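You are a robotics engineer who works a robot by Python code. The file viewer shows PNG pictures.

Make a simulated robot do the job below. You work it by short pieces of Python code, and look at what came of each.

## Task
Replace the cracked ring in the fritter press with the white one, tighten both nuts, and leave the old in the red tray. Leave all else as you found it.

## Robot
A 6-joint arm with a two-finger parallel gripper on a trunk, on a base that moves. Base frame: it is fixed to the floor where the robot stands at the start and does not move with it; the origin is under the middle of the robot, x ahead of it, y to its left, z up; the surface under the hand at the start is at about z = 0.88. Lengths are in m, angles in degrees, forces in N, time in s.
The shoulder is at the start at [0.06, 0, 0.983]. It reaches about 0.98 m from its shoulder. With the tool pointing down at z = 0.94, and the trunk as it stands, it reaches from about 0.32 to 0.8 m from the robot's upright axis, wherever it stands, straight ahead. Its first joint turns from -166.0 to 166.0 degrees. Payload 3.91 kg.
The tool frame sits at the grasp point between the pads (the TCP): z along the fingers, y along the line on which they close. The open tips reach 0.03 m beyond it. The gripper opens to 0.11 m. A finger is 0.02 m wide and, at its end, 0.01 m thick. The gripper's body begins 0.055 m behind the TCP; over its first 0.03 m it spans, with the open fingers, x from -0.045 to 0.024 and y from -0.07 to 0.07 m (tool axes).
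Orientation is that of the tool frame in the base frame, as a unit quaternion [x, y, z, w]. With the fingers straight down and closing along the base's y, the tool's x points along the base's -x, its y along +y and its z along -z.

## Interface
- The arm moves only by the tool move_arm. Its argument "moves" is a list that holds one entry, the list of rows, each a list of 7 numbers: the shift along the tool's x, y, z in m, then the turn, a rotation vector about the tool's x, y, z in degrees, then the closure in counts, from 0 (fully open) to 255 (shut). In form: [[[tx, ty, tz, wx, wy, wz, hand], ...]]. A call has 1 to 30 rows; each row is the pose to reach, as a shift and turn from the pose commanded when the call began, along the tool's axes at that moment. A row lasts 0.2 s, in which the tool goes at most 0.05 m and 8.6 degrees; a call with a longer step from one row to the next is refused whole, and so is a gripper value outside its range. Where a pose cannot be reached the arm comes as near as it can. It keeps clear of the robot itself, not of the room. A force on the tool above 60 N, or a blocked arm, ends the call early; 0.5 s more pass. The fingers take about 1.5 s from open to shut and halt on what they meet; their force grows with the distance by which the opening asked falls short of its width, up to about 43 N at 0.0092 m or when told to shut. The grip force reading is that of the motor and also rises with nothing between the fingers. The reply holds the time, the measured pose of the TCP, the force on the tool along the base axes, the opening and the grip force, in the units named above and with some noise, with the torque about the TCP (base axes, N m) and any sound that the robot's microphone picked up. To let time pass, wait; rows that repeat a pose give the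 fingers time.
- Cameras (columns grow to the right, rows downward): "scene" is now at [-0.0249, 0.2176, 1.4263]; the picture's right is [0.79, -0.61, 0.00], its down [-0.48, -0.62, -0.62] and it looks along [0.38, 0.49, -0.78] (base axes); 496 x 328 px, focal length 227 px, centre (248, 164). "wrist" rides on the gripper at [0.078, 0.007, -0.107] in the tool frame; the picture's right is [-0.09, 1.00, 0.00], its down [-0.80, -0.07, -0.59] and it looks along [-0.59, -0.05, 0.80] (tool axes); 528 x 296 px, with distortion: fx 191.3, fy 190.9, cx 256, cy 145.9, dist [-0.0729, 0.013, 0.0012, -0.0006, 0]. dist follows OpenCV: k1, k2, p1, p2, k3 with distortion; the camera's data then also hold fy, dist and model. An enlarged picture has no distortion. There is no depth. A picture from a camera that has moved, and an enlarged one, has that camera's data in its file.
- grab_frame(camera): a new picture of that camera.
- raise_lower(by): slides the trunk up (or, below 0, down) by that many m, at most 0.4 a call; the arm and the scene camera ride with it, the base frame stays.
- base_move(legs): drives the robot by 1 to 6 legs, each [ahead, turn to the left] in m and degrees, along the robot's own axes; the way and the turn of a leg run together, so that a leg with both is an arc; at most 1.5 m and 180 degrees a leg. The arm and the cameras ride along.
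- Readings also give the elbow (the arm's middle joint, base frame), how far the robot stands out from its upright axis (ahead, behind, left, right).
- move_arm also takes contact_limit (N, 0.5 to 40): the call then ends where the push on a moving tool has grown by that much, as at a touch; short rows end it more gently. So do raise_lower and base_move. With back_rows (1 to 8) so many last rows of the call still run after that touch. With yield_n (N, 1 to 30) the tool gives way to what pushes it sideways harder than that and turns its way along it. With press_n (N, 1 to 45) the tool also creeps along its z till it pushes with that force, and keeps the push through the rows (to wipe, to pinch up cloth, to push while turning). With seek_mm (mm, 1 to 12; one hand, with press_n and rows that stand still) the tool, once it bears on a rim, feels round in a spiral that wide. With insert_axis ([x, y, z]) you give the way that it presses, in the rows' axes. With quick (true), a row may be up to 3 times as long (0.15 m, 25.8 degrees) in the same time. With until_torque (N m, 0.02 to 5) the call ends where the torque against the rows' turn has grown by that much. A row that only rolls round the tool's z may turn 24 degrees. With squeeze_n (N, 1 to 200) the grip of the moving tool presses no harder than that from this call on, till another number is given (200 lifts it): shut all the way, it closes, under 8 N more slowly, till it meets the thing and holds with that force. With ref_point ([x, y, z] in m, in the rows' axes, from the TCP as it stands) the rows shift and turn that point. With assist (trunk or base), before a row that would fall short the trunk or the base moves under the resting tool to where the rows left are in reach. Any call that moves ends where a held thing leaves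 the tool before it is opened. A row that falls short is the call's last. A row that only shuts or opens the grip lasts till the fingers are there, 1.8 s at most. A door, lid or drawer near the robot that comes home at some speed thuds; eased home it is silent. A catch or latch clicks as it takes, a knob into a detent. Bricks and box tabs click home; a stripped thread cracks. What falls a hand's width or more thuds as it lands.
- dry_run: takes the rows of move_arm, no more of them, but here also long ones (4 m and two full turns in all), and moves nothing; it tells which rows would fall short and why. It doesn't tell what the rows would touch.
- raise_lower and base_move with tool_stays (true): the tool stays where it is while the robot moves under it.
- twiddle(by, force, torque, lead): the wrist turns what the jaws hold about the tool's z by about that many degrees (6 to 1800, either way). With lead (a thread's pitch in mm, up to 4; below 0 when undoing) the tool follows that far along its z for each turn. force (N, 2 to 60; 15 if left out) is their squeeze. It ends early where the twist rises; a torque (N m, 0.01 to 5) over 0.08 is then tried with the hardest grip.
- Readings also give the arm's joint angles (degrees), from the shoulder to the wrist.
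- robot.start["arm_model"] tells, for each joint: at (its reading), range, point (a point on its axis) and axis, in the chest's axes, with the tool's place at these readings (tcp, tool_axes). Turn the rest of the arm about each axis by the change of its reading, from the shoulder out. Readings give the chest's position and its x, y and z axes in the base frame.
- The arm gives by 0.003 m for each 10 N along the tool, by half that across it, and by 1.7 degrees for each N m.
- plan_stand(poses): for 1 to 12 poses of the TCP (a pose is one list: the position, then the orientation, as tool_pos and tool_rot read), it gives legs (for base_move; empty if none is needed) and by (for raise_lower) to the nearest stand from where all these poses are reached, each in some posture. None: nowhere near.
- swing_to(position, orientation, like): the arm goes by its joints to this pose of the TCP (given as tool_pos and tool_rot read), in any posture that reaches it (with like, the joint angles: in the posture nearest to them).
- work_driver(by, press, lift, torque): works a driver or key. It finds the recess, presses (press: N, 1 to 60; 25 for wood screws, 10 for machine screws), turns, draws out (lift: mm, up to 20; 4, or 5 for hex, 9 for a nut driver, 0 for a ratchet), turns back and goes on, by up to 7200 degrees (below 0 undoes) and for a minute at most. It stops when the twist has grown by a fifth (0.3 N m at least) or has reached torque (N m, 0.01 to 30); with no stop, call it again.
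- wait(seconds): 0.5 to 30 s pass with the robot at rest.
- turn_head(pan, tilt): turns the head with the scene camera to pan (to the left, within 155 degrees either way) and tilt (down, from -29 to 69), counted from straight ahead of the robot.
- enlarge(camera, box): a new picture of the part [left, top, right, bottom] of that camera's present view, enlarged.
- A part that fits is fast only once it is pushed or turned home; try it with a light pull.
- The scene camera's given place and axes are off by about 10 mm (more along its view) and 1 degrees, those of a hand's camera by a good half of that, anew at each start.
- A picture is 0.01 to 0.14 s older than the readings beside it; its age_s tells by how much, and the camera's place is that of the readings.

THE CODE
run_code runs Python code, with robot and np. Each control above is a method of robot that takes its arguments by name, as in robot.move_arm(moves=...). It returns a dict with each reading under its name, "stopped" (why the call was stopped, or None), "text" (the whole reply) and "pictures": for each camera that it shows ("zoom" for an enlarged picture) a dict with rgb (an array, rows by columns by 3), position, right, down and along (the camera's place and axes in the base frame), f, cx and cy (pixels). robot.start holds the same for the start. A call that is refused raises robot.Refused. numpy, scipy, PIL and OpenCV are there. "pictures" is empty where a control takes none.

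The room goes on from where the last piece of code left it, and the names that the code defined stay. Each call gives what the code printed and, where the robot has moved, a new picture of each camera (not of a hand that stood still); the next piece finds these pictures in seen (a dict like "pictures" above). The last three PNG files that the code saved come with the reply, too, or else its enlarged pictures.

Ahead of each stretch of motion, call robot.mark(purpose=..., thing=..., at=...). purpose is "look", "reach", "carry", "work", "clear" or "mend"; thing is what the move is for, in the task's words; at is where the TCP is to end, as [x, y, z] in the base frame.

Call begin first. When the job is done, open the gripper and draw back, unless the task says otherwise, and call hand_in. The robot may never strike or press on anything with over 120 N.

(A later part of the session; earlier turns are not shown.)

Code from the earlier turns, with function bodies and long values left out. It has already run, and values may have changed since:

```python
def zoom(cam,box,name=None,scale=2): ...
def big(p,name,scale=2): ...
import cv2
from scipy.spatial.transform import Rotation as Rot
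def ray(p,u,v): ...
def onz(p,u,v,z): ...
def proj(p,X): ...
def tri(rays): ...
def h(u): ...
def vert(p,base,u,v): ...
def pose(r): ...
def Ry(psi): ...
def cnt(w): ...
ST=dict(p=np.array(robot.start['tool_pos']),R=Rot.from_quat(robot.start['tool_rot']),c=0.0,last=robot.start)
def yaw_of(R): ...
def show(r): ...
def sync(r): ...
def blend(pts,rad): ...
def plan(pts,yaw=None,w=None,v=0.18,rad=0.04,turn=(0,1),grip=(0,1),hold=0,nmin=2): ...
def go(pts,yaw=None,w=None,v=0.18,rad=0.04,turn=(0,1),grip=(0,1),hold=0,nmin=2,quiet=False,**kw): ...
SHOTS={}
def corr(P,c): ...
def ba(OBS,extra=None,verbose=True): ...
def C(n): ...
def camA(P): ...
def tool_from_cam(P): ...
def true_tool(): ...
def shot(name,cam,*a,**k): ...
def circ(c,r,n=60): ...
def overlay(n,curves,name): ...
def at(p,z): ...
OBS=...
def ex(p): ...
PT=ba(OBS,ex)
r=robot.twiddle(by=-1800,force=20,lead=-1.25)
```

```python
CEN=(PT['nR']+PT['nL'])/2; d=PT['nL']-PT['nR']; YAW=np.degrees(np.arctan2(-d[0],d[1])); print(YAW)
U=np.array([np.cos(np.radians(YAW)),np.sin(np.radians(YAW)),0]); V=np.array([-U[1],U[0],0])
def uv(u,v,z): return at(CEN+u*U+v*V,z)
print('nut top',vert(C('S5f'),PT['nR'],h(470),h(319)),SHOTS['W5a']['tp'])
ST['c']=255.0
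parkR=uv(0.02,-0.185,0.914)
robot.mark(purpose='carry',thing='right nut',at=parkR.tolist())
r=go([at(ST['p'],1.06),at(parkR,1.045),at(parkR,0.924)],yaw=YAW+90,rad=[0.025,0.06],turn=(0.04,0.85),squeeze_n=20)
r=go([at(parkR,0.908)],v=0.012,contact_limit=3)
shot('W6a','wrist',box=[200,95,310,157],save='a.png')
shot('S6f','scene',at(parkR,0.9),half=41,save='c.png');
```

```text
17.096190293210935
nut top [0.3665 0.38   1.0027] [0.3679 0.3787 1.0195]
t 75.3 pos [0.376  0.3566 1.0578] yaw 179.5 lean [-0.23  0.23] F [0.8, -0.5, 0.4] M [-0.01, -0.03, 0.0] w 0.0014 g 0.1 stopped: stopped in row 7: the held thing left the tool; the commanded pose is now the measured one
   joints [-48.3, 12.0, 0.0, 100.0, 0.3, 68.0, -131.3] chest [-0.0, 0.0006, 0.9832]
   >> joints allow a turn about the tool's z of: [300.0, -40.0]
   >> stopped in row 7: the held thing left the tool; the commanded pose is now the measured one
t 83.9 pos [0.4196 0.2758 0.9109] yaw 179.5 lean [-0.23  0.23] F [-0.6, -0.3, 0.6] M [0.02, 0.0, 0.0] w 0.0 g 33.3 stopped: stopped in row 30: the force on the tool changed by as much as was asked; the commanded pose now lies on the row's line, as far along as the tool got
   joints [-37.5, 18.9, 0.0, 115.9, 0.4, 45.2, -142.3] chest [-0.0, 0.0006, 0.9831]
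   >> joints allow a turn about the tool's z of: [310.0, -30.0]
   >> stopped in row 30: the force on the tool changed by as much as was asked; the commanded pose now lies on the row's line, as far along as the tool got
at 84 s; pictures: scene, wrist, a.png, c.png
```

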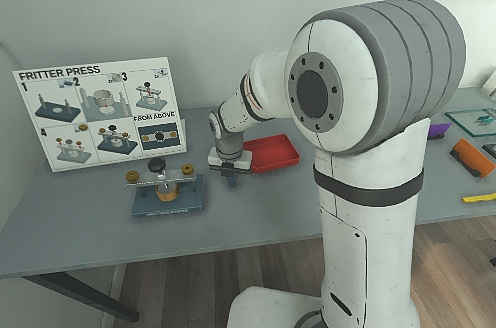

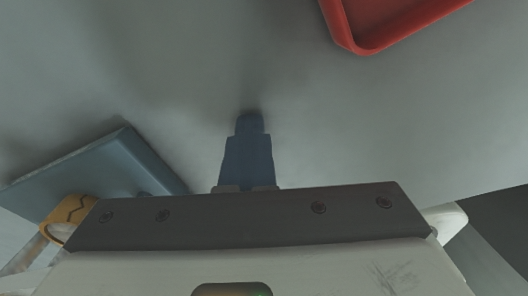

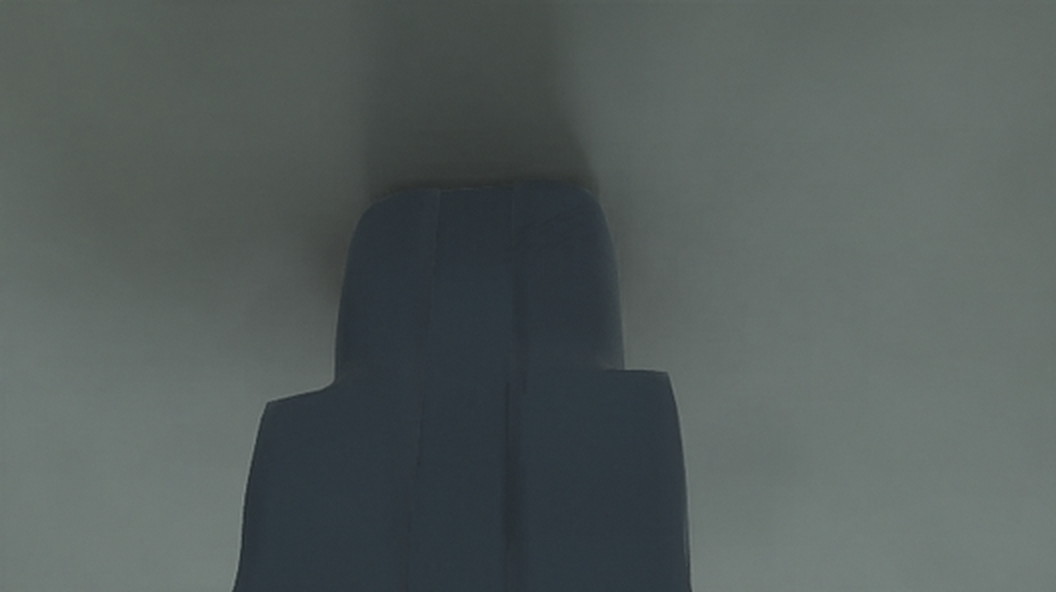

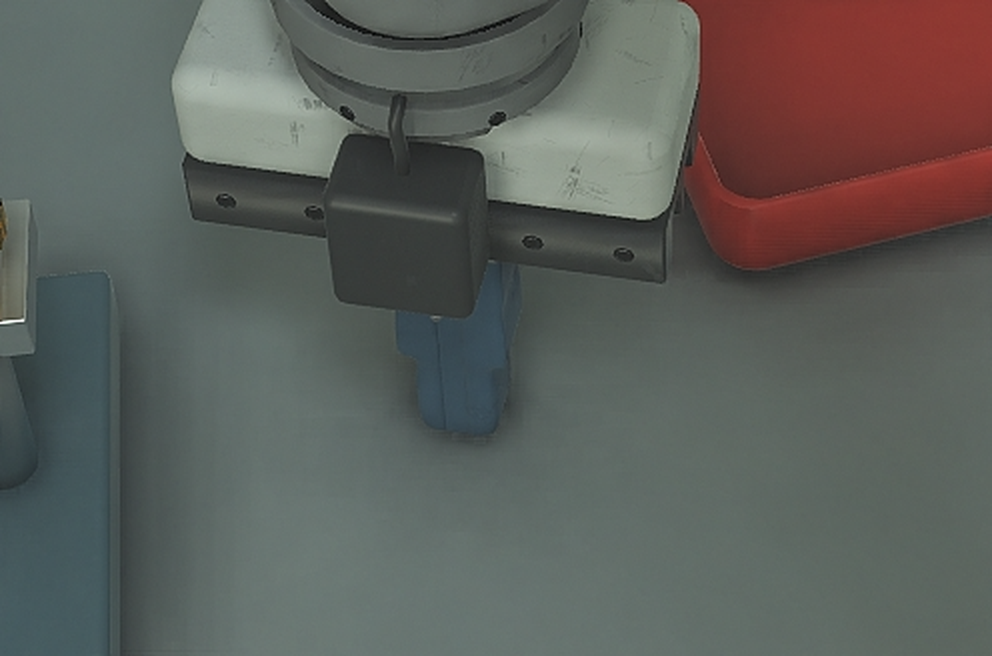

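```python
shot('S7f','scene',box=[148,140,230,195],save='a.png')
shot('S7p','scene',box=[120,150,215,222],save='b.png');
```

```text
at 84 s; pictures: a.png, b.png
```

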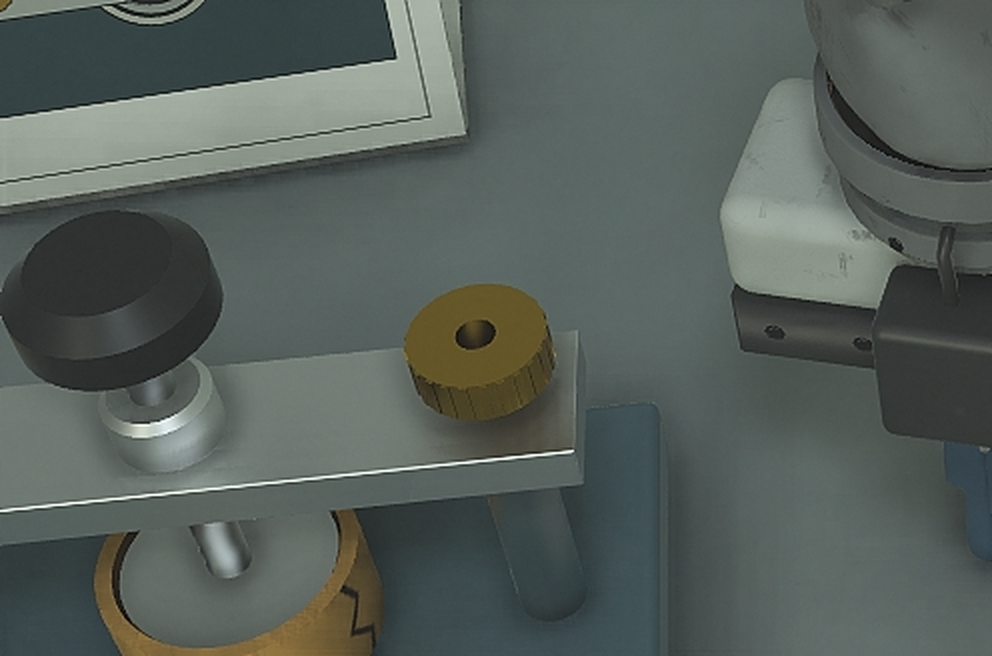

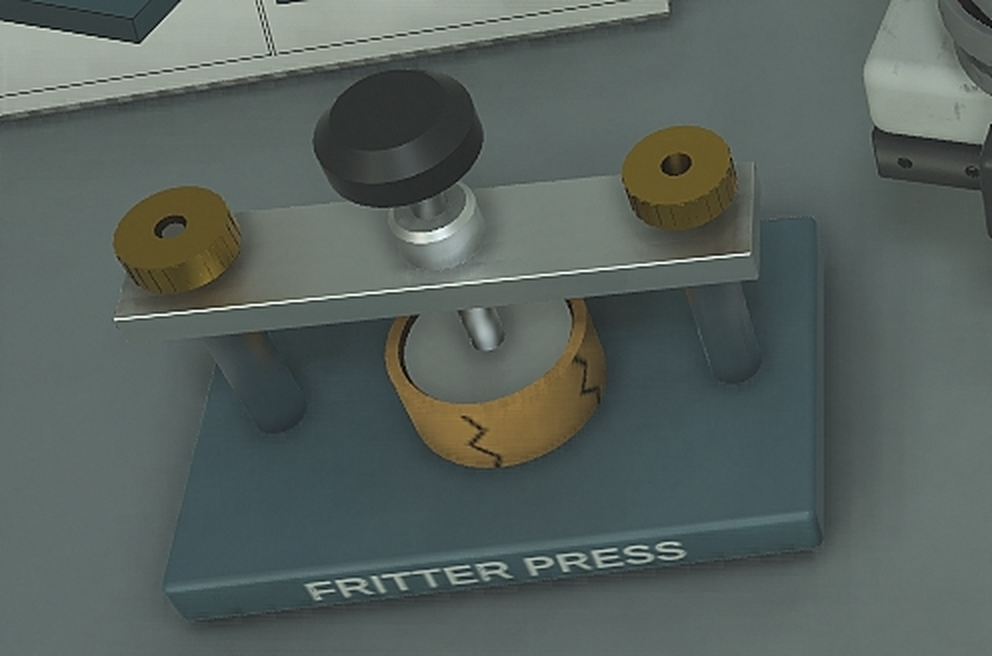

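```python
nt=vert(C('S7f'),PT['nR'],h(475.5),h(334.5)); print(nt)
g=at(PT['nR'],nt[2]+0.0168)
robot.mark(purpose='mend',thing='right nut',at=g.tolist())
r=go([at(ST['p'],1.05),at(g,1.06),g],yaw=YAW+75,w=0.046,rad=[0.06,0.025],turn=(0.12,0.85),grip=(0.1,0.6),squeeze_n=200)
assert not r['stopped']
r=go([g],w=0.0,nmin=1,grip=(-1,0))
shot('W8a','wrist',box=[200,95,310,157],save='a.png')
shot('S8f','scene',box=[148,140,230,195],save='c.png');
```

```text
[0.3665 0.3799 0.9974]
t 88.3 pos [0.3669 0.3807 1.0139] yaw 92.1 lean [ 0.01 -0.32] F [-0.3, 0.1, -0.1] M [-0.03, 0.01, -0.04] w 0.0461 g 0.0 stopped: None
   joints [-51.2, 15.8, 0.0, 102.1, -0.2, 62.4, -40.9] chest [-0.0, 0.0006, 0.9832]
   >> joints allow a turn about the tool's z of: [210.0, -130.0]
t 89.3 pos [0.3678 0.3819 1.0142] yaw 92.1 lean [ 0.17 -0.16] F [1.1, 0.0, 0.3] M [0.02, -0.04, 0.03] w 0.0286 g 43.1 stopped: None
   joints [-51.2, 15.7, 0.0, 102.0, -0.2, 62.4, -40.9] chest [0.0001, 0.0005, 0.9832]
   >> mean force: [1.07, -0.13, 0.35]
   >> joints allow a turn about the tool's z of: [210.0, -130.0]
at 89 s; pictures: scene, wrist, a.png, c.png
```

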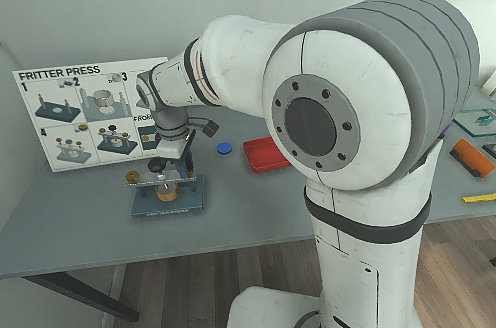

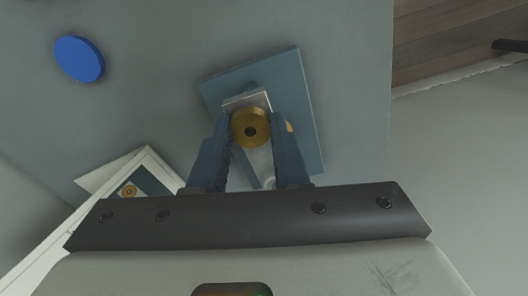

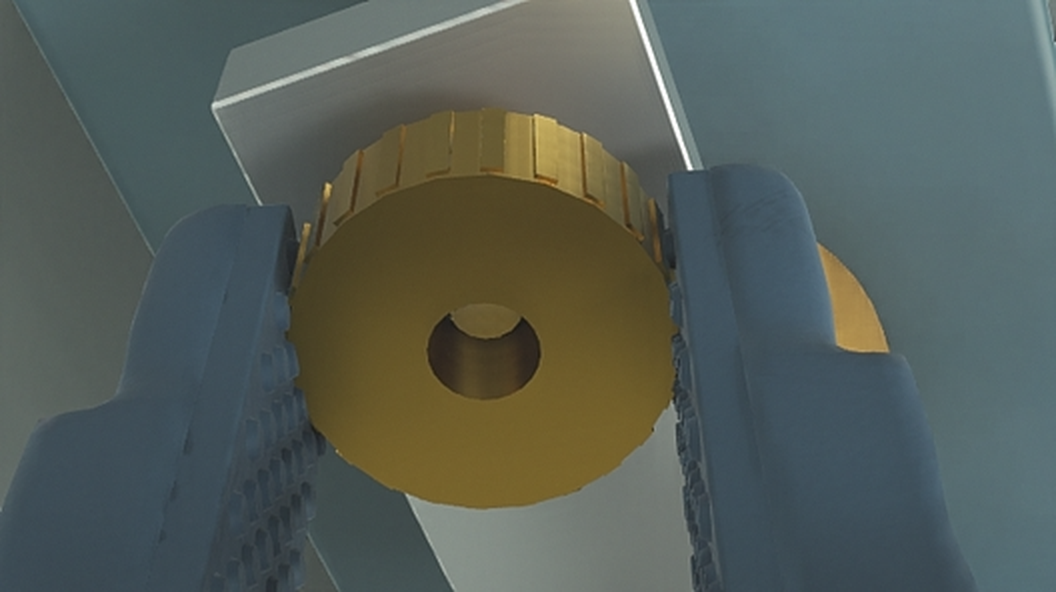

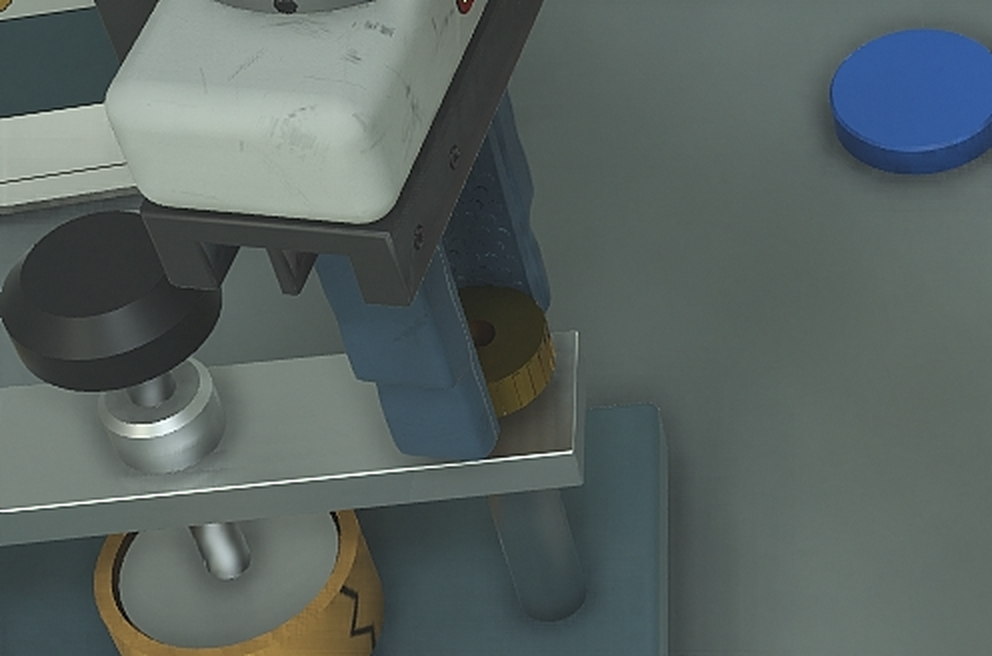

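```python
GRIP_R=ST['p'].copy()
robot.mark(purpose='carry',thing='right nut',at=parkR.tolist())
r=go([at(ST['p'],1.030)],yaw=YAW+90,v=0.03,turn=(0,0.4),contact_limit=6)
assert not r['stopped'] and r['width']>0.025
shot('W9a','wrist',box=[200,70,310,157],save='b.png')
r=go([at(ST['p'],1.05),at(parkR,1.04),at(parkR,0.921)],rad=[0.02,0.06])
assert not r['stopped'] and r['width']>0.025
r=go([at(parkR,0.910)],v=0.01,contact_limit=3)
shot('W10a','wrist',box=[200,95,310,157],save='a.png')
shot('S10f','scene',at(parkR,0.9),half=41,save='c.png');
```

```text
t 90.5 pos [0.3676 0.3819 1.0147] yaw 97.5 lean [ 0.02 -0.32] F [-0.3, -1.2, 0.9] M [-0.02, 0.02, -0.01] w 0.0292 g 42.5 stopped: stopped in row 3: the force on the tool changed by as much as was asked; the commanded pose now lies on the row's line, as far along as the tool got
   joints [-51.2, 15.7, 0.0, 101.9, -0.2, 62.5, -46.2] chest [-0.0001, 0.0005, 0.9832]
   >> joints allow a turn about the tool's z of: [210.0, -120.0]
   >> stopped in row 3: the force on the tool changed by as much as was asked; the commanded pose now lies on the row's line, as far along as the tool got
Traceback (most recent call last):
  File "code20", line 5, in <module>
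    assert not r['stopped'] and r['width']>0.025
           ^^^^^^^^^^^^^^^^^^^^^^^^^^^^^^^^^^^^^
AssertionError
at 90 s; pictures: scene, wrist
```

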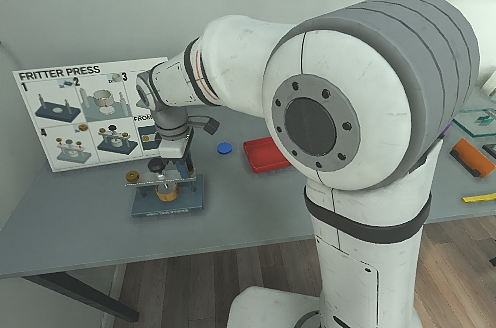

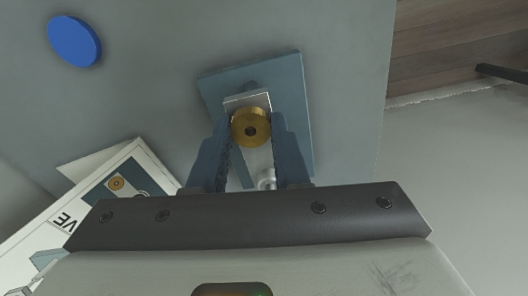

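```python
P=shot('W9a','wrist',box=[200,95,310,157],save='a.png')
shot('S9f','scene',box=[148,140,230,195],save='c.png');
def intool(n,u,v,zt):
    P=C(n); o,d=ray(P,h(u),h(v)); Ri=P['tR'].inv(); o=Ri.apply(o-P['tp']); d=Ri.apply(d); return o+d*(zt-o[2])/d[2]
print(intool('W3a',474,397,0.0165),intool('W4a',486,367,0.018),intool('W5a',486,368,0.0175),intool('W8a',484,351,0.0168))
print(P['tp'],SHOTS['W8a']['tp'],ST['p'],GRIP_R)
print('bar corner seen at',onz(C('W8a'),h(213),h(106),0.9755),PT['btBR'])
```

```text
[-0.0015 -0.0012  0.0165] [ 0.0003 -0.0001  0.018 ] [ 0.0005 -0.      0.0175] [0.0024 0.     0.0168]
[0.3664 0.3803 1.0152] [0.367  0.3807 1.0145] [0.3676 0.3819 1.0147] [0.3668 0.3794 1.0142]
bar corner seen at [0.3893 0.3667 0.9755] [0.3889 0.3676 0.9755]
at 90 s; pictures: a.png, c.png
```

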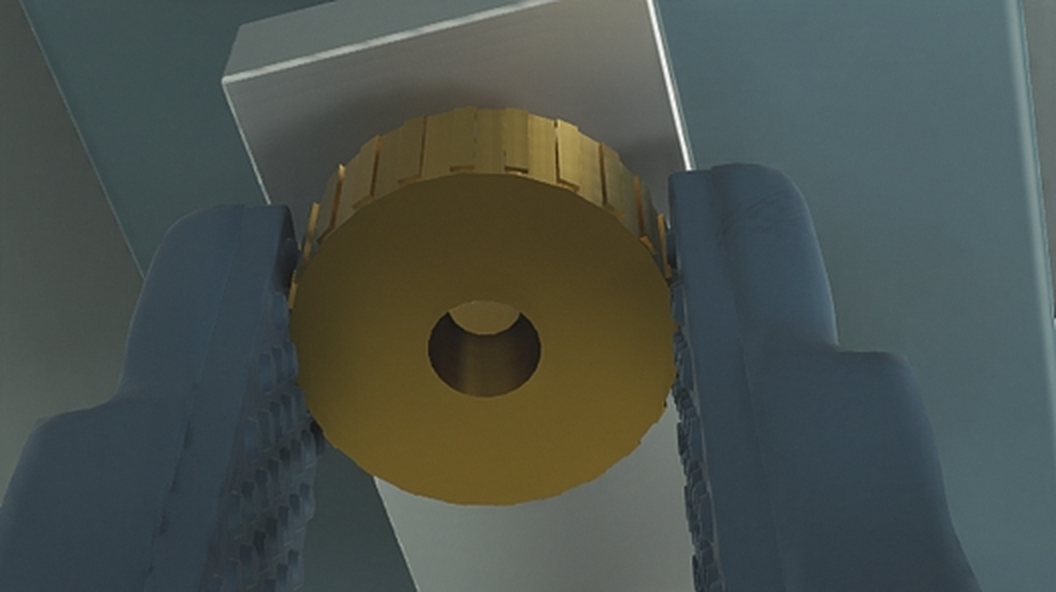

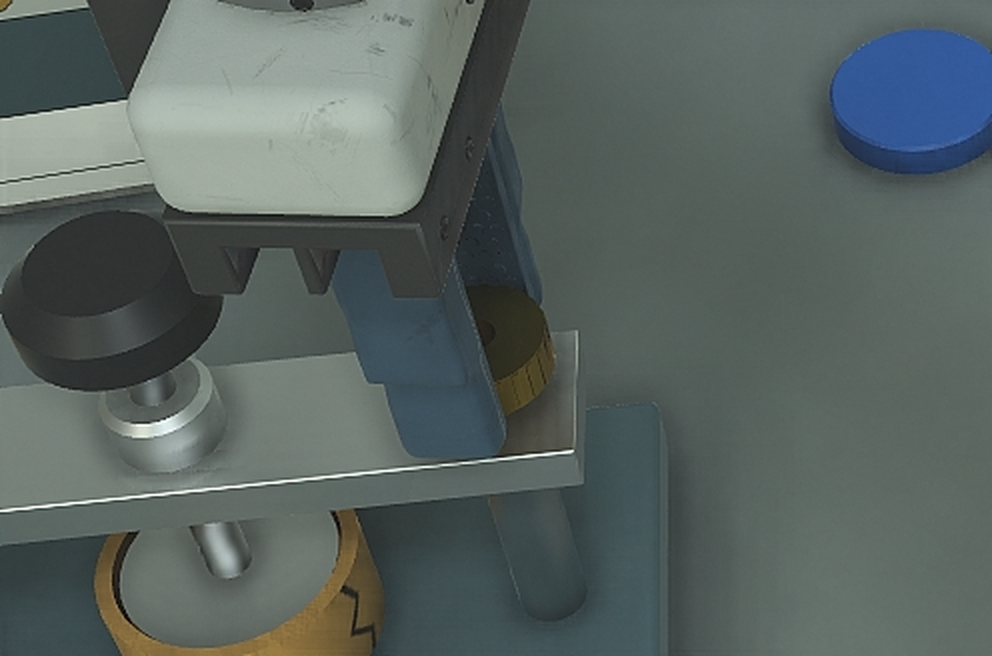

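```python
robot.mark(purpose='mend',thing='right nut',at=[0.367,0.378,1.030])
rows=[[0,0,-0.0008*k/7,0,0,-105*k/7,255] for k in range(1,8)]
rows+=[[0,0,-0.0008-0.0015*k,0,0,-105,255] for k in range(1,10)]
r=robot.move_arm(moves=[rows],ref_point=[0.0024,0,0],contact_limit=6); show(r); sync(r)
P=shot('W9b','wrist',box=[200,70,310,157],save='a.png')
shot('S9b','scene',box=[148,140,230,195],save='c.png');
```

```text
t 94.0 pos [0.3642 0.3781 1.0289] yaw -157.3 lean [-0.2  -0.16] F [-0.9, 0.0, -0.9] M [0.0, 0.0, 0.03] w 0.0292 g 42.7 stopped: None
   joints [-51.1, 14.4, 0.0, 101.4, 0.0, 64.4, -151.6] chest [-0.0001, 0.0005, 0.9832]
   >> joints allow a turn about the tool's z of: [320.0, -20.0]
at 94 s; pictures: scene, wrist, a.png, c.png
```

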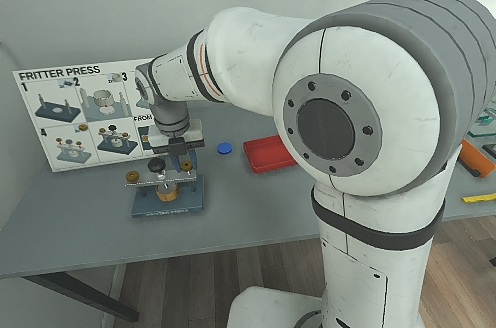

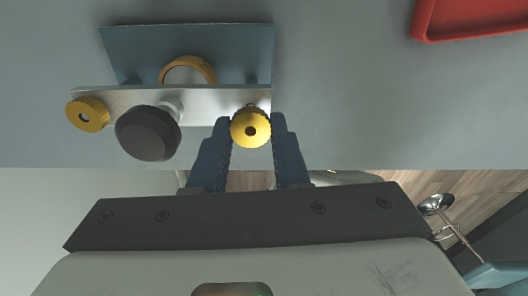

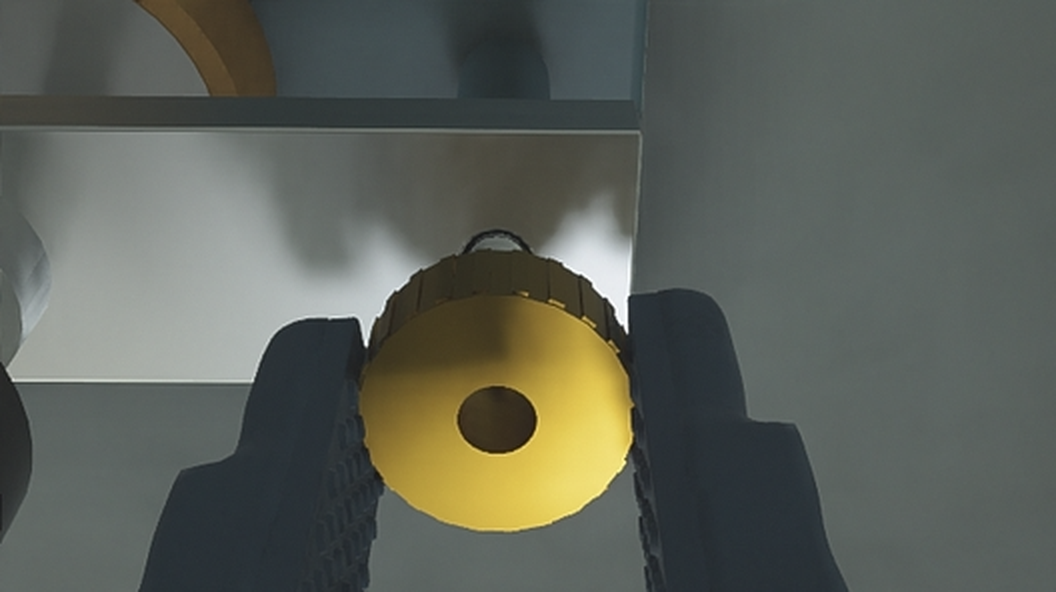

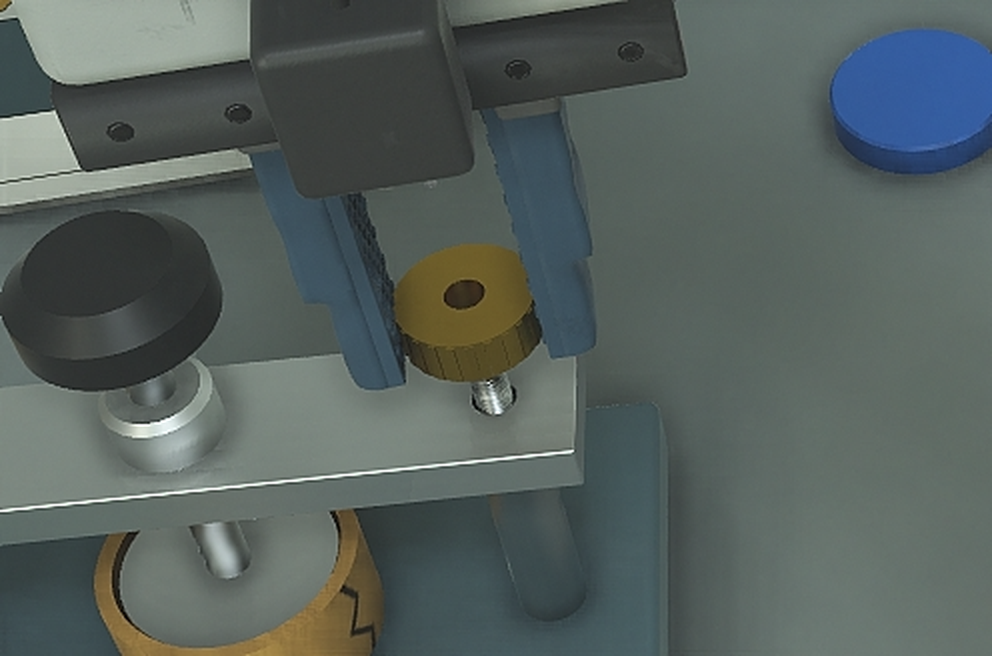

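```python
robot.mark(purpose='carry',thing='right nut',at=parkR.tolist())
r=go([at(ST['p'],1.055),at(parkR,1.04),at(parkR,0.921)],yaw=YAW+90,rad=[0.02,0.06],turn=(0.05,0.9))
assert not r['stopped'] and r['width']>0.025
r=go([at(parkR,0.910)],v=0.01,contact_limit=3)
shot('W10a','wrist',box=[200,95,310,157],save='a.png')
shot('S10f','scene',at(parkR,0.9),half=41,save='c.png');
```

```text
t 98.5 pos [0.4219 0.2755 0.9209] yaw 107.0 lean [ 0.3  -0.36] F [0.1, -0.9, -0.5] M [-0.01, -0.02, -0.02] w 0.0292 g 43.1 stopped: None
   joints [-37.4, 17.7, 0.0, 115.6, -0.4, 46.6, -69.3] chest [-0.0, 0.0006, 0.9832]
   >> joints allow a turn about the tool's z of: [240.0, -100.0]
t 100.4 pos [0.4208 0.2742 0.9133] yaw 107.0 lean [ 0.3  -0.36] F [-0.6, 0.7, 0.9] M [0.0, 0.04, 0.01] w 0.0292 g 42.9 stopped: stopped in row 7: the force on the tool changed by as much as was asked; the commanded pose now lies on the row's line, as far along as the tool got
   joints [-37.4, 18.5, 0.0, 115.8, -0.4, 45.5, -69.3] chest [-0.0, 0.0006, 0.9831]
   >> joints allow a turn about the tool's z of: [240.0, -100.0]
   >> stopped in row 7: the force on the tool changed by as much as was asked; the commanded pose now lies on the row's line, as far along as the tool got
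at 100 s; pictures: scene, wrist, a.png, c.png
```

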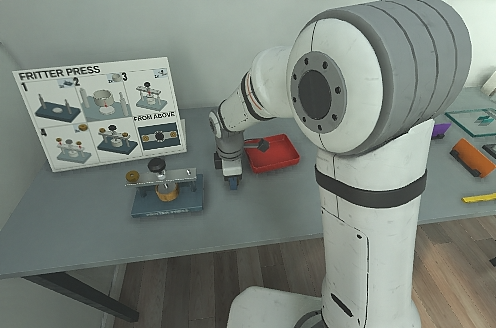

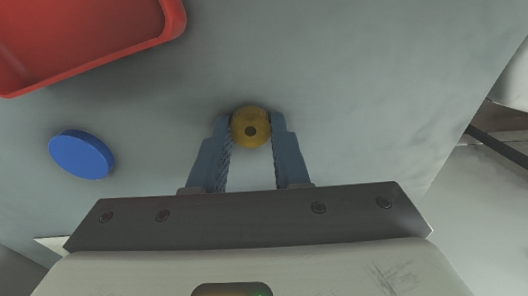

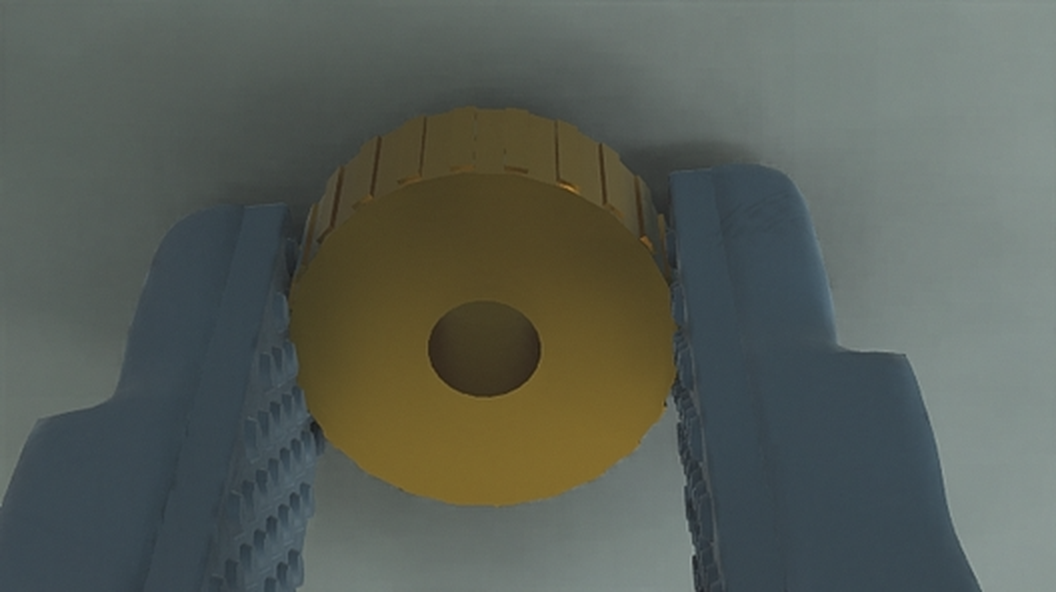

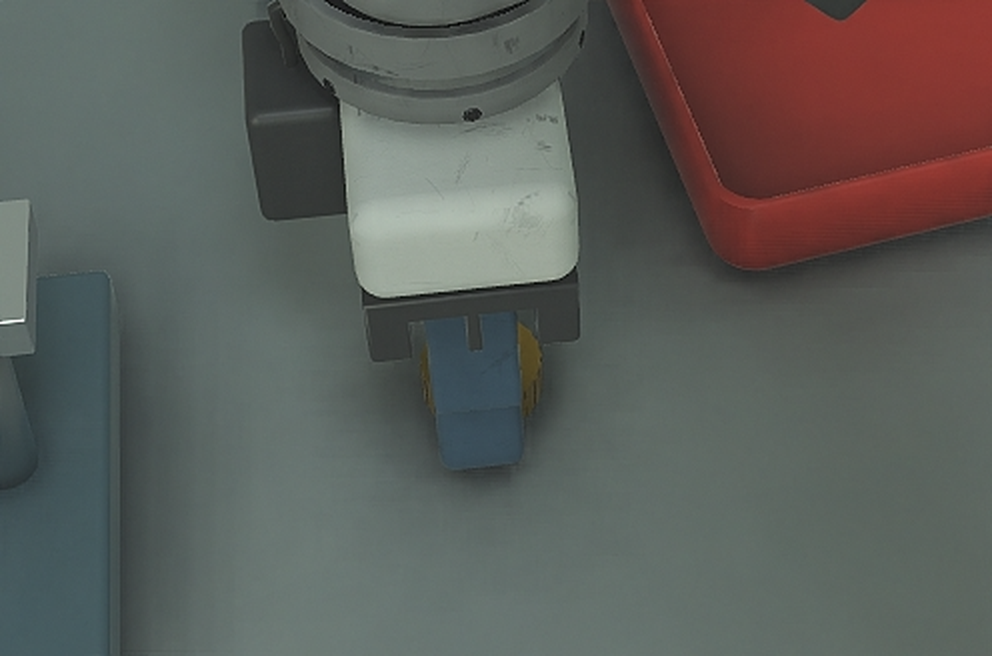

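```python
AM=robot.start['arm_model']
def fk(r):
    q=np.array(r['joint angles'])-np.array(AM['at']); p=np.array(AM['tcp']); R=Rot.from_matrix(np.array(AM['tool_axes']).T)
    for i in range(6,-1,-1):
        a=np.array(AM['axis'][i]); 
        if not a.any(): continue
        Q=Rot.from_rotvec(a/np.linalg.norm(a)*q[i],degrees=True); c=np.array(AM['point'][i]); p=c+Q.apply(p-c); R=Q*R
    return p+np.array(r['chest position']),R
def est(r=None,verbose=False):
    r=r or ST['last']; a=pose(r); b=true_tool(); c=fk(r)
    if verbose:
        for n,(p,R) in zip(('read','cam','fk','cmd'),(a,b,c,(ST['p'],ST['R']))): print(n,p,'%.2f'%yaw_of(R),np.degrees(R.apply([0,0,1])[:2]).round(2))
    return (a[0]+b[0]+c[0])/3,Rot.concatenate([a[1],b[1],c[1]]).mean()
def sync(r):
    ST['last']=r; ST['p'],ST['R']=est(r)
est(verbose=True); sync(ST['last'])
NUT_R=at(ST['p']+ST['R'].apply([0.0025,0,0.017]),0.8968); print(NUT_R)
def grip(w,**k): return go([ST['p']],w=w,nmin=1,grip=(-1,0),**k)
robot.mark(purpose='clear',thing='right nut',at=ST['p'].tolist())
grip(0.048)
shot('W11a','wrist',box=[200,95,310,157],save='b.png')
robot.mark(purpose='reach',thing='left nut',at=at(PT['nL'],1.009).tolist())
r=go([at(ST['p'],1.10),at(PT['nL'],1.10),at(PT['nL'],1.034)],yaw=YAW,rad=[0.09,0.04],turn=(0.12,0.9),v=0.2)
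est(verbose=True)
shot('W12a','wrist',box=[190,80,320,153],save='a.png')
shot('S12f','scene',box=[95,145,177,200],save='c.png');
```

```text
read [0.4208 0.2742 0.9133] 106.99 [ 0.3  -0.36]
cam [0.4218 0.2749 0.9145] 107.03 [ 0.32 -0.3 ]
fk [0.4218 0.276  0.9142] 106.99 [ 0.34 -0.1 ]
cmd [0.4208 0.2742 0.9133] 106.99 [ 0.3  -0.36]
[0.4223 0.2725 0.8968]
t 100.9 pos [0.4211 0.2755 0.9125] yaw 107.0 lean [ 0.3  -0.36] F [-0.5, -0.8, 0.0] M [0.02, 0.02, -0.04] w 0.0479 g 0.1 stopped: None
   joints [-37.5, 18.5, 0.0, 116.0, -0.4, 45.5, -69.2] chest [-0.0, 0.0006, 0.9831]
   >> mean force: [0.43, 0.13, 0.27]
   >> joints allow a turn about the tool's z of: [240.0, -100.0]
t 105.2 pos [0.3272 0.5147 1.0349] yaw 17.0 lean [0. 0.] F [-0.2, 0.2, -0.6] M [0.01, 0.01, 0.0] w 0.0479 g 0.0 stopped: None
   joints [-62.6, 27.1, 0.0, 81.5, 0.0, 71.4, 45.6] chest [-0.0, 0.0006, 0.9832]
   >> joints allow a turn about the tool's z of: [120.0, -210.0]
read [0.3272 0.5147 1.0349] 17.02 [0. 0.]
cam [0.3259 0.5138 1.0359] 16.99 [ 0.04 -0.08]
fk [0.3262 0.5143 1.0351] 17.01 [0. 0.]
cmd [0.3255 0.5136 1.034 ] 17.10 [0. 0.]
at 105 s; pictures: scene, wrist, b.png, a.png, c.png
```

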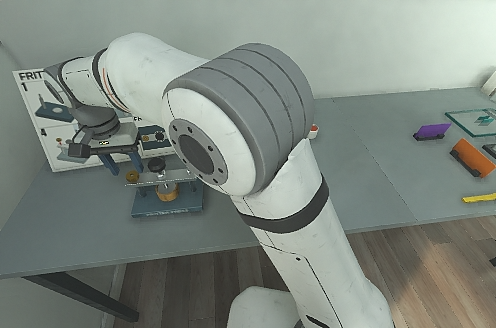

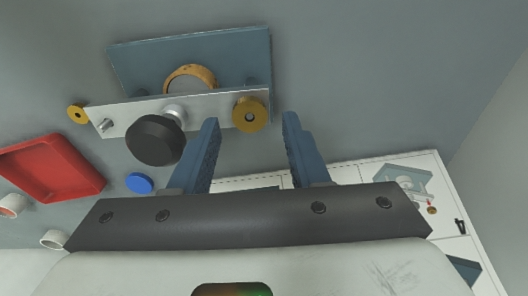

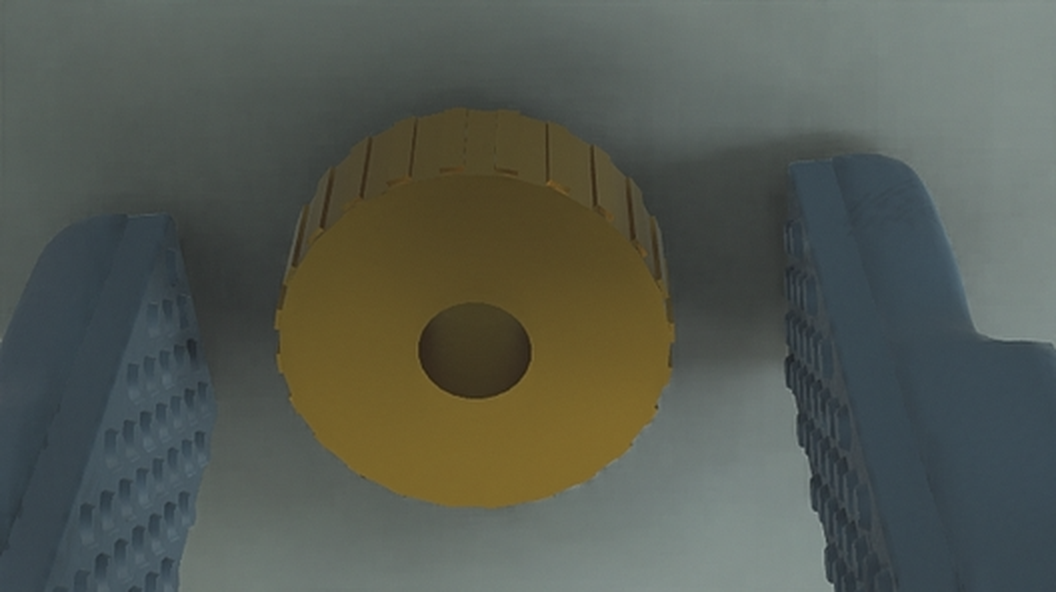

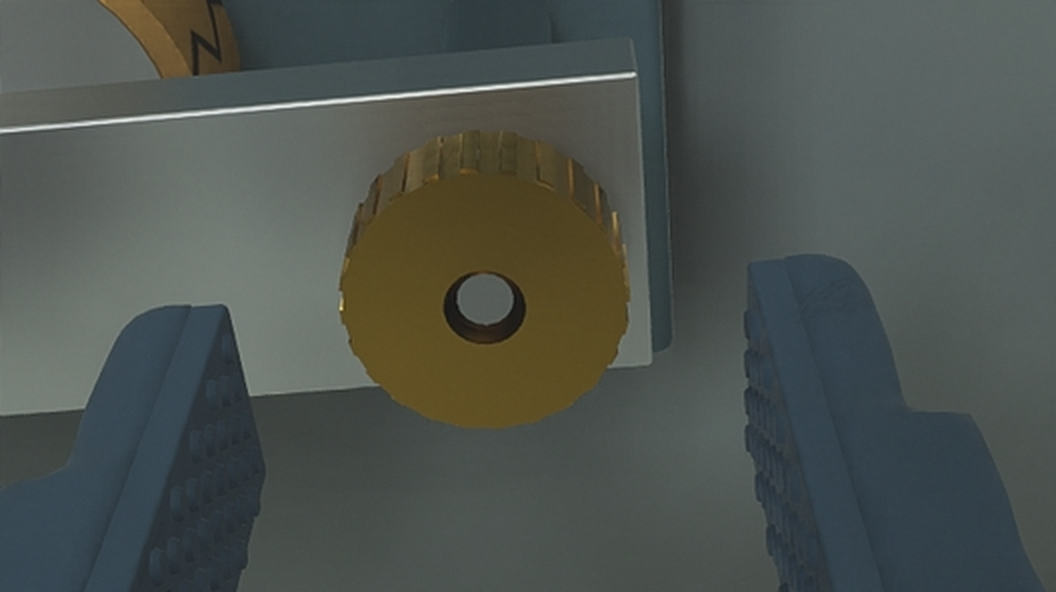

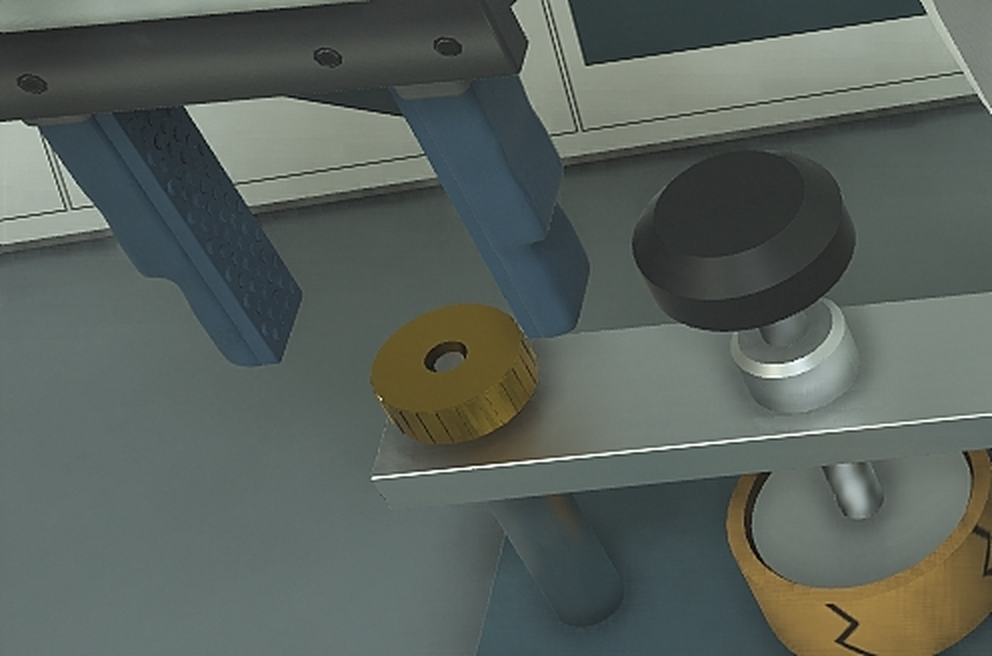

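```python
shot('W12r','wrist',box=[0,195,110,257],save='a.png')
shot('W12b','wrist',box=[55,85,195,164],save='b.png')
shot('S12r','scene',box=[270,95,352,150],save='c.png')
OBS+=[('W12a','nL',484.5,307),('W12a','studL',485,298.5),('W12a','btFL',637,74),('W12a','btBL',652,365),
('S12f','nL',445.5,356.5),('S12f','btFL',372,479),('S12f','f++',281,362),('S12f','f+-',303,293),('W1b','studL',763,387)]
PT=ba(OBS,ex)
p,R=est(); print(intool('W12a',484.5,307,p[2]-PT['nL'][2]),p)
```

```text
rms 1.350307739151988 worst [(('W1b', 'knob'), array([0.5, 6.3])), (('S3f', 'f++'), array([6.1, 0.5])), (('S2f', 'f+-'), array([-0.2,  4.9])), (('S2f', 'f++'), array([1.5, 4.7]))]
wrist [ 0.0043 -0.0008  0.0071  0.0138  0.0007  0.0006] [0.0002 0.0005 0.0005 0.0027 0.0014 0.0008]
scene [ 0.0014 -0.007  -0.0045 -0.0016  0.0095  0.0078] [0.001  0.0015 0.0007 0.0027 0.002  0.0014]
finger [-0.0003  0.0009 -0.0001]
bbFR [0.3549 0.3569 0.9647] [0.0003 0.0002 0.0006]
blue [0.5631 0.336  0.8904] [0.0015 0.0012 0.0019]
btBL [0.3375 0.5352 0.9759] [0.0003 0.0004 0.0007]
btBR [0.3888 0.3674 0.9757] [0.0003 0.0002 0.0006]
btFL [0.3035 0.5247 0.9758] [0.0003 0.0003 0.0006]
btFR [0.3551 0.3572 0.9759] [0.0003 0.0002 0.0006]
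knob [0.346  0.4464 1.0299] [0.0003 0.0003 0.0006]
nL [0.3257 0.5129 0.9922] [0.0003 0.0003 0.0006]
nR [0.3667 0.3792 0.9921] [0.0003 0.0002 0.0007]
nR2 [0.3666 0.3792 0.9933] [0.0003 0.0002 0.0007]
po1 [0.5317 0.4734 0.8879] [0.0034 0.0018 0.0041]
po2 [0.5392 0.4831 0.9025] [0.0041 0.0022 0.0046]
studL [0.3255 0.5128 0.9908] [0.0003 0.0004 0.0008]
studR [0.3666 0.3792 0.9902] [0.0003 0.0002 0.0006]
[ 0.0005 -0.0014  0.0431] [0.3265 0.5143 1.0353]
at 105 s; pictures: a.png, b.png, c.png
```

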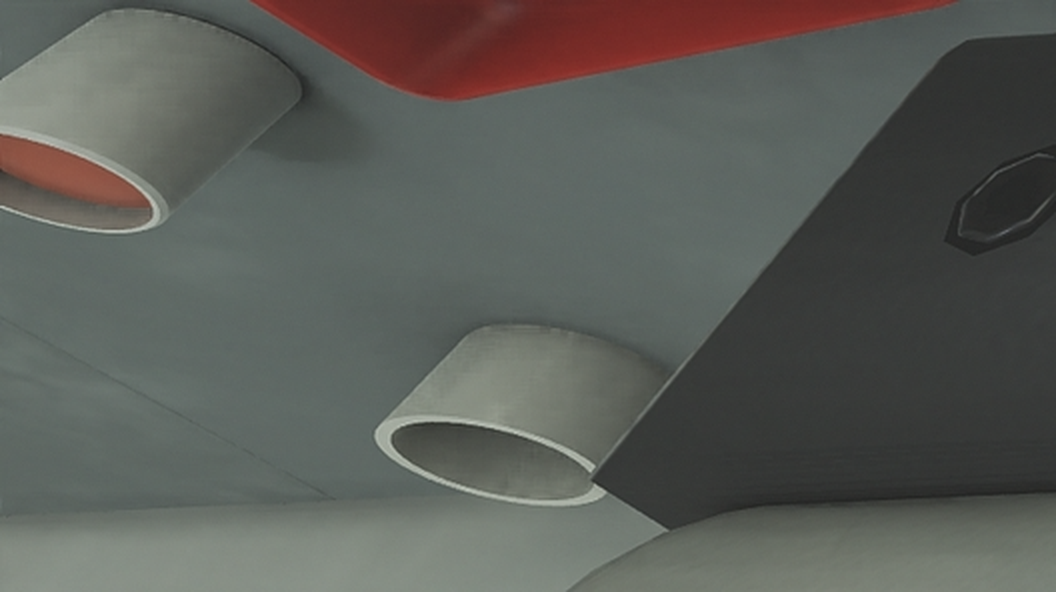

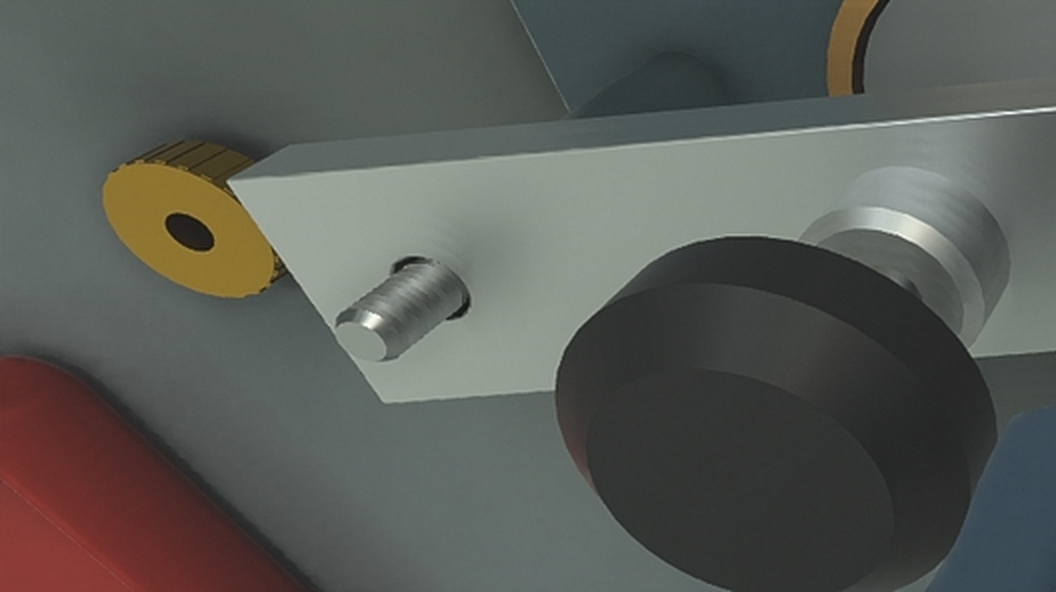

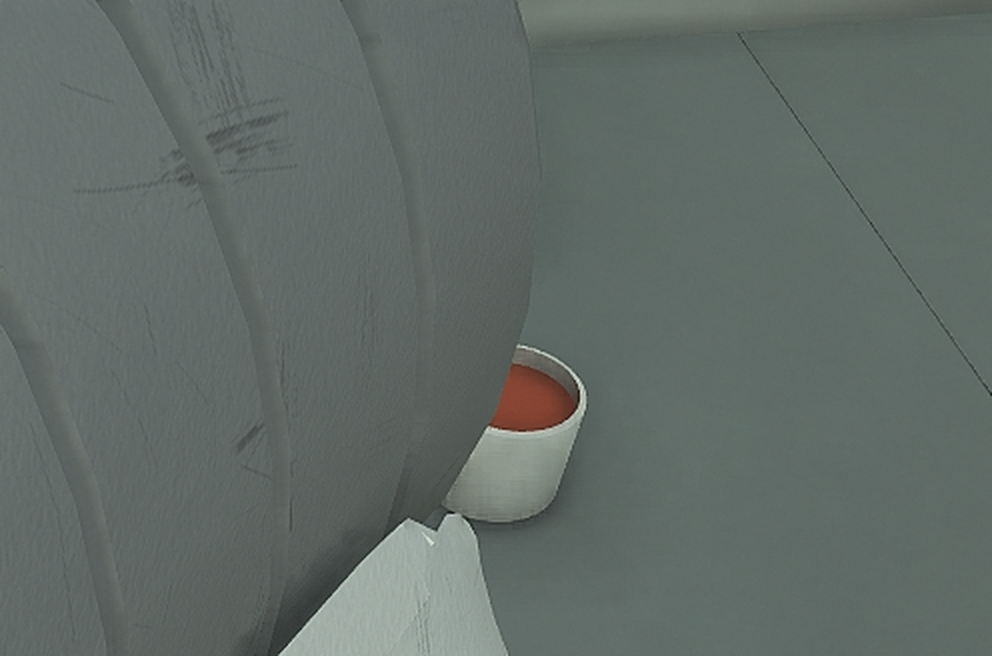

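```python
def rel(d): return ST['p']+ST['R'].apply(d)
r=go([rel([0.0005,-0.0014,0.0256])],w=0.040,v=0.06)
assert not r['stopped']
shot('W13a','wrist',box=[200,95,310,157],save='b.png')
def hole(n,guess=(485,370),rad=110):
    # dark hole of a nut in a wrist zoom -> centre in 2x pixels
    g=cv2.GaussianBlur(SHOTS[n]['rgb'].astype(np.float32),(0,0),1.0); u,v=int(guess[0]/2),int(guess[1]/2); k=rad//2
    c=g[v-k:v+k,u-k:u+k]; ref=np.median(np.r_[c[0],c[-1],c[:,0],c[:,-1]],axis=0)
    m=(np.linalg.norm(c-ref,axis=2)>0.2*np.linalg.norm(ref)).astype(np.uint8)
    m=cv2.morphologyEx(m,cv2.MORPH_CLOSE,np.ones((5,5),np.uint8))
    cs,_=cv2.findContours(m,cv2.RETR_EXTERNAL,cv2.CHAIN_APPROX_NONE); (x,y),ax,_=cv2.fitEllipse(max(cs,key=cv2.contourArea))
    return (x+u-k)*2+.5,(y+v-k)*2+.5,np.array(ax)*2
u_,v_,ax=hole('W13a'); off=intool('W13a',u_,v_,0.0175); print(u_,v_,ax,off)
assert np.hypot(*off[:2])<0.0018
robot.mark(purpose='work',thing='left nut',at=at(PT['nL'],1.02).tolist())
r=robot.twiddle(by=-1800,force=45,torque=1.0,lead=-1.25); show(r); sync(r)
shot('W14a','wrist',box=[200,95,310,157],save='a.png')
shot('S14f','scene',box=[95,145,177,200],save='c.png');
```

```text
t 106.3 pos [0.3255 0.5133 1.009 ] yaw 17.0 lean [0. 0.] F [0.7, -0.3, -0.2] M [0.0, 0.02, -0.01] w 0.0415 g 0.0 stopped: None
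   joints [-62.5, 27.9, 0.0, 84.4, 0.0, 67.8, 45.5] chest [-0.0, 0.0006, 0.9832]
   >> joints allow a turn about the tool's z of: [120.0, -210.0]
496.1359329223633 377.03038024902344 [ 91.7677 112.82  ] [-0.0004  0.0007  0.0175]
t 159.2 pos [0.3269 0.5135 1.0186] yaw -152.3 lean [-0.06 -0.25] F [-0.1, -0.3, -0.7] M [0.01, -0.02, -0.03] w 0.0293 g 43.5 stopped: it has come off its thread and is still held
   joints [-62.6, 27.7, 0.0, 83.1, 0.0, 69.4, -145.2] chest [-0.0, 0.0006, 0.9832]
   >> fingers rolled: -1450.0
   >> strokes: 9
   >> stopped: it has come off its thread and is still held
at 159 s; pictures: scene, wrist, b.png, a.png, c.png
```

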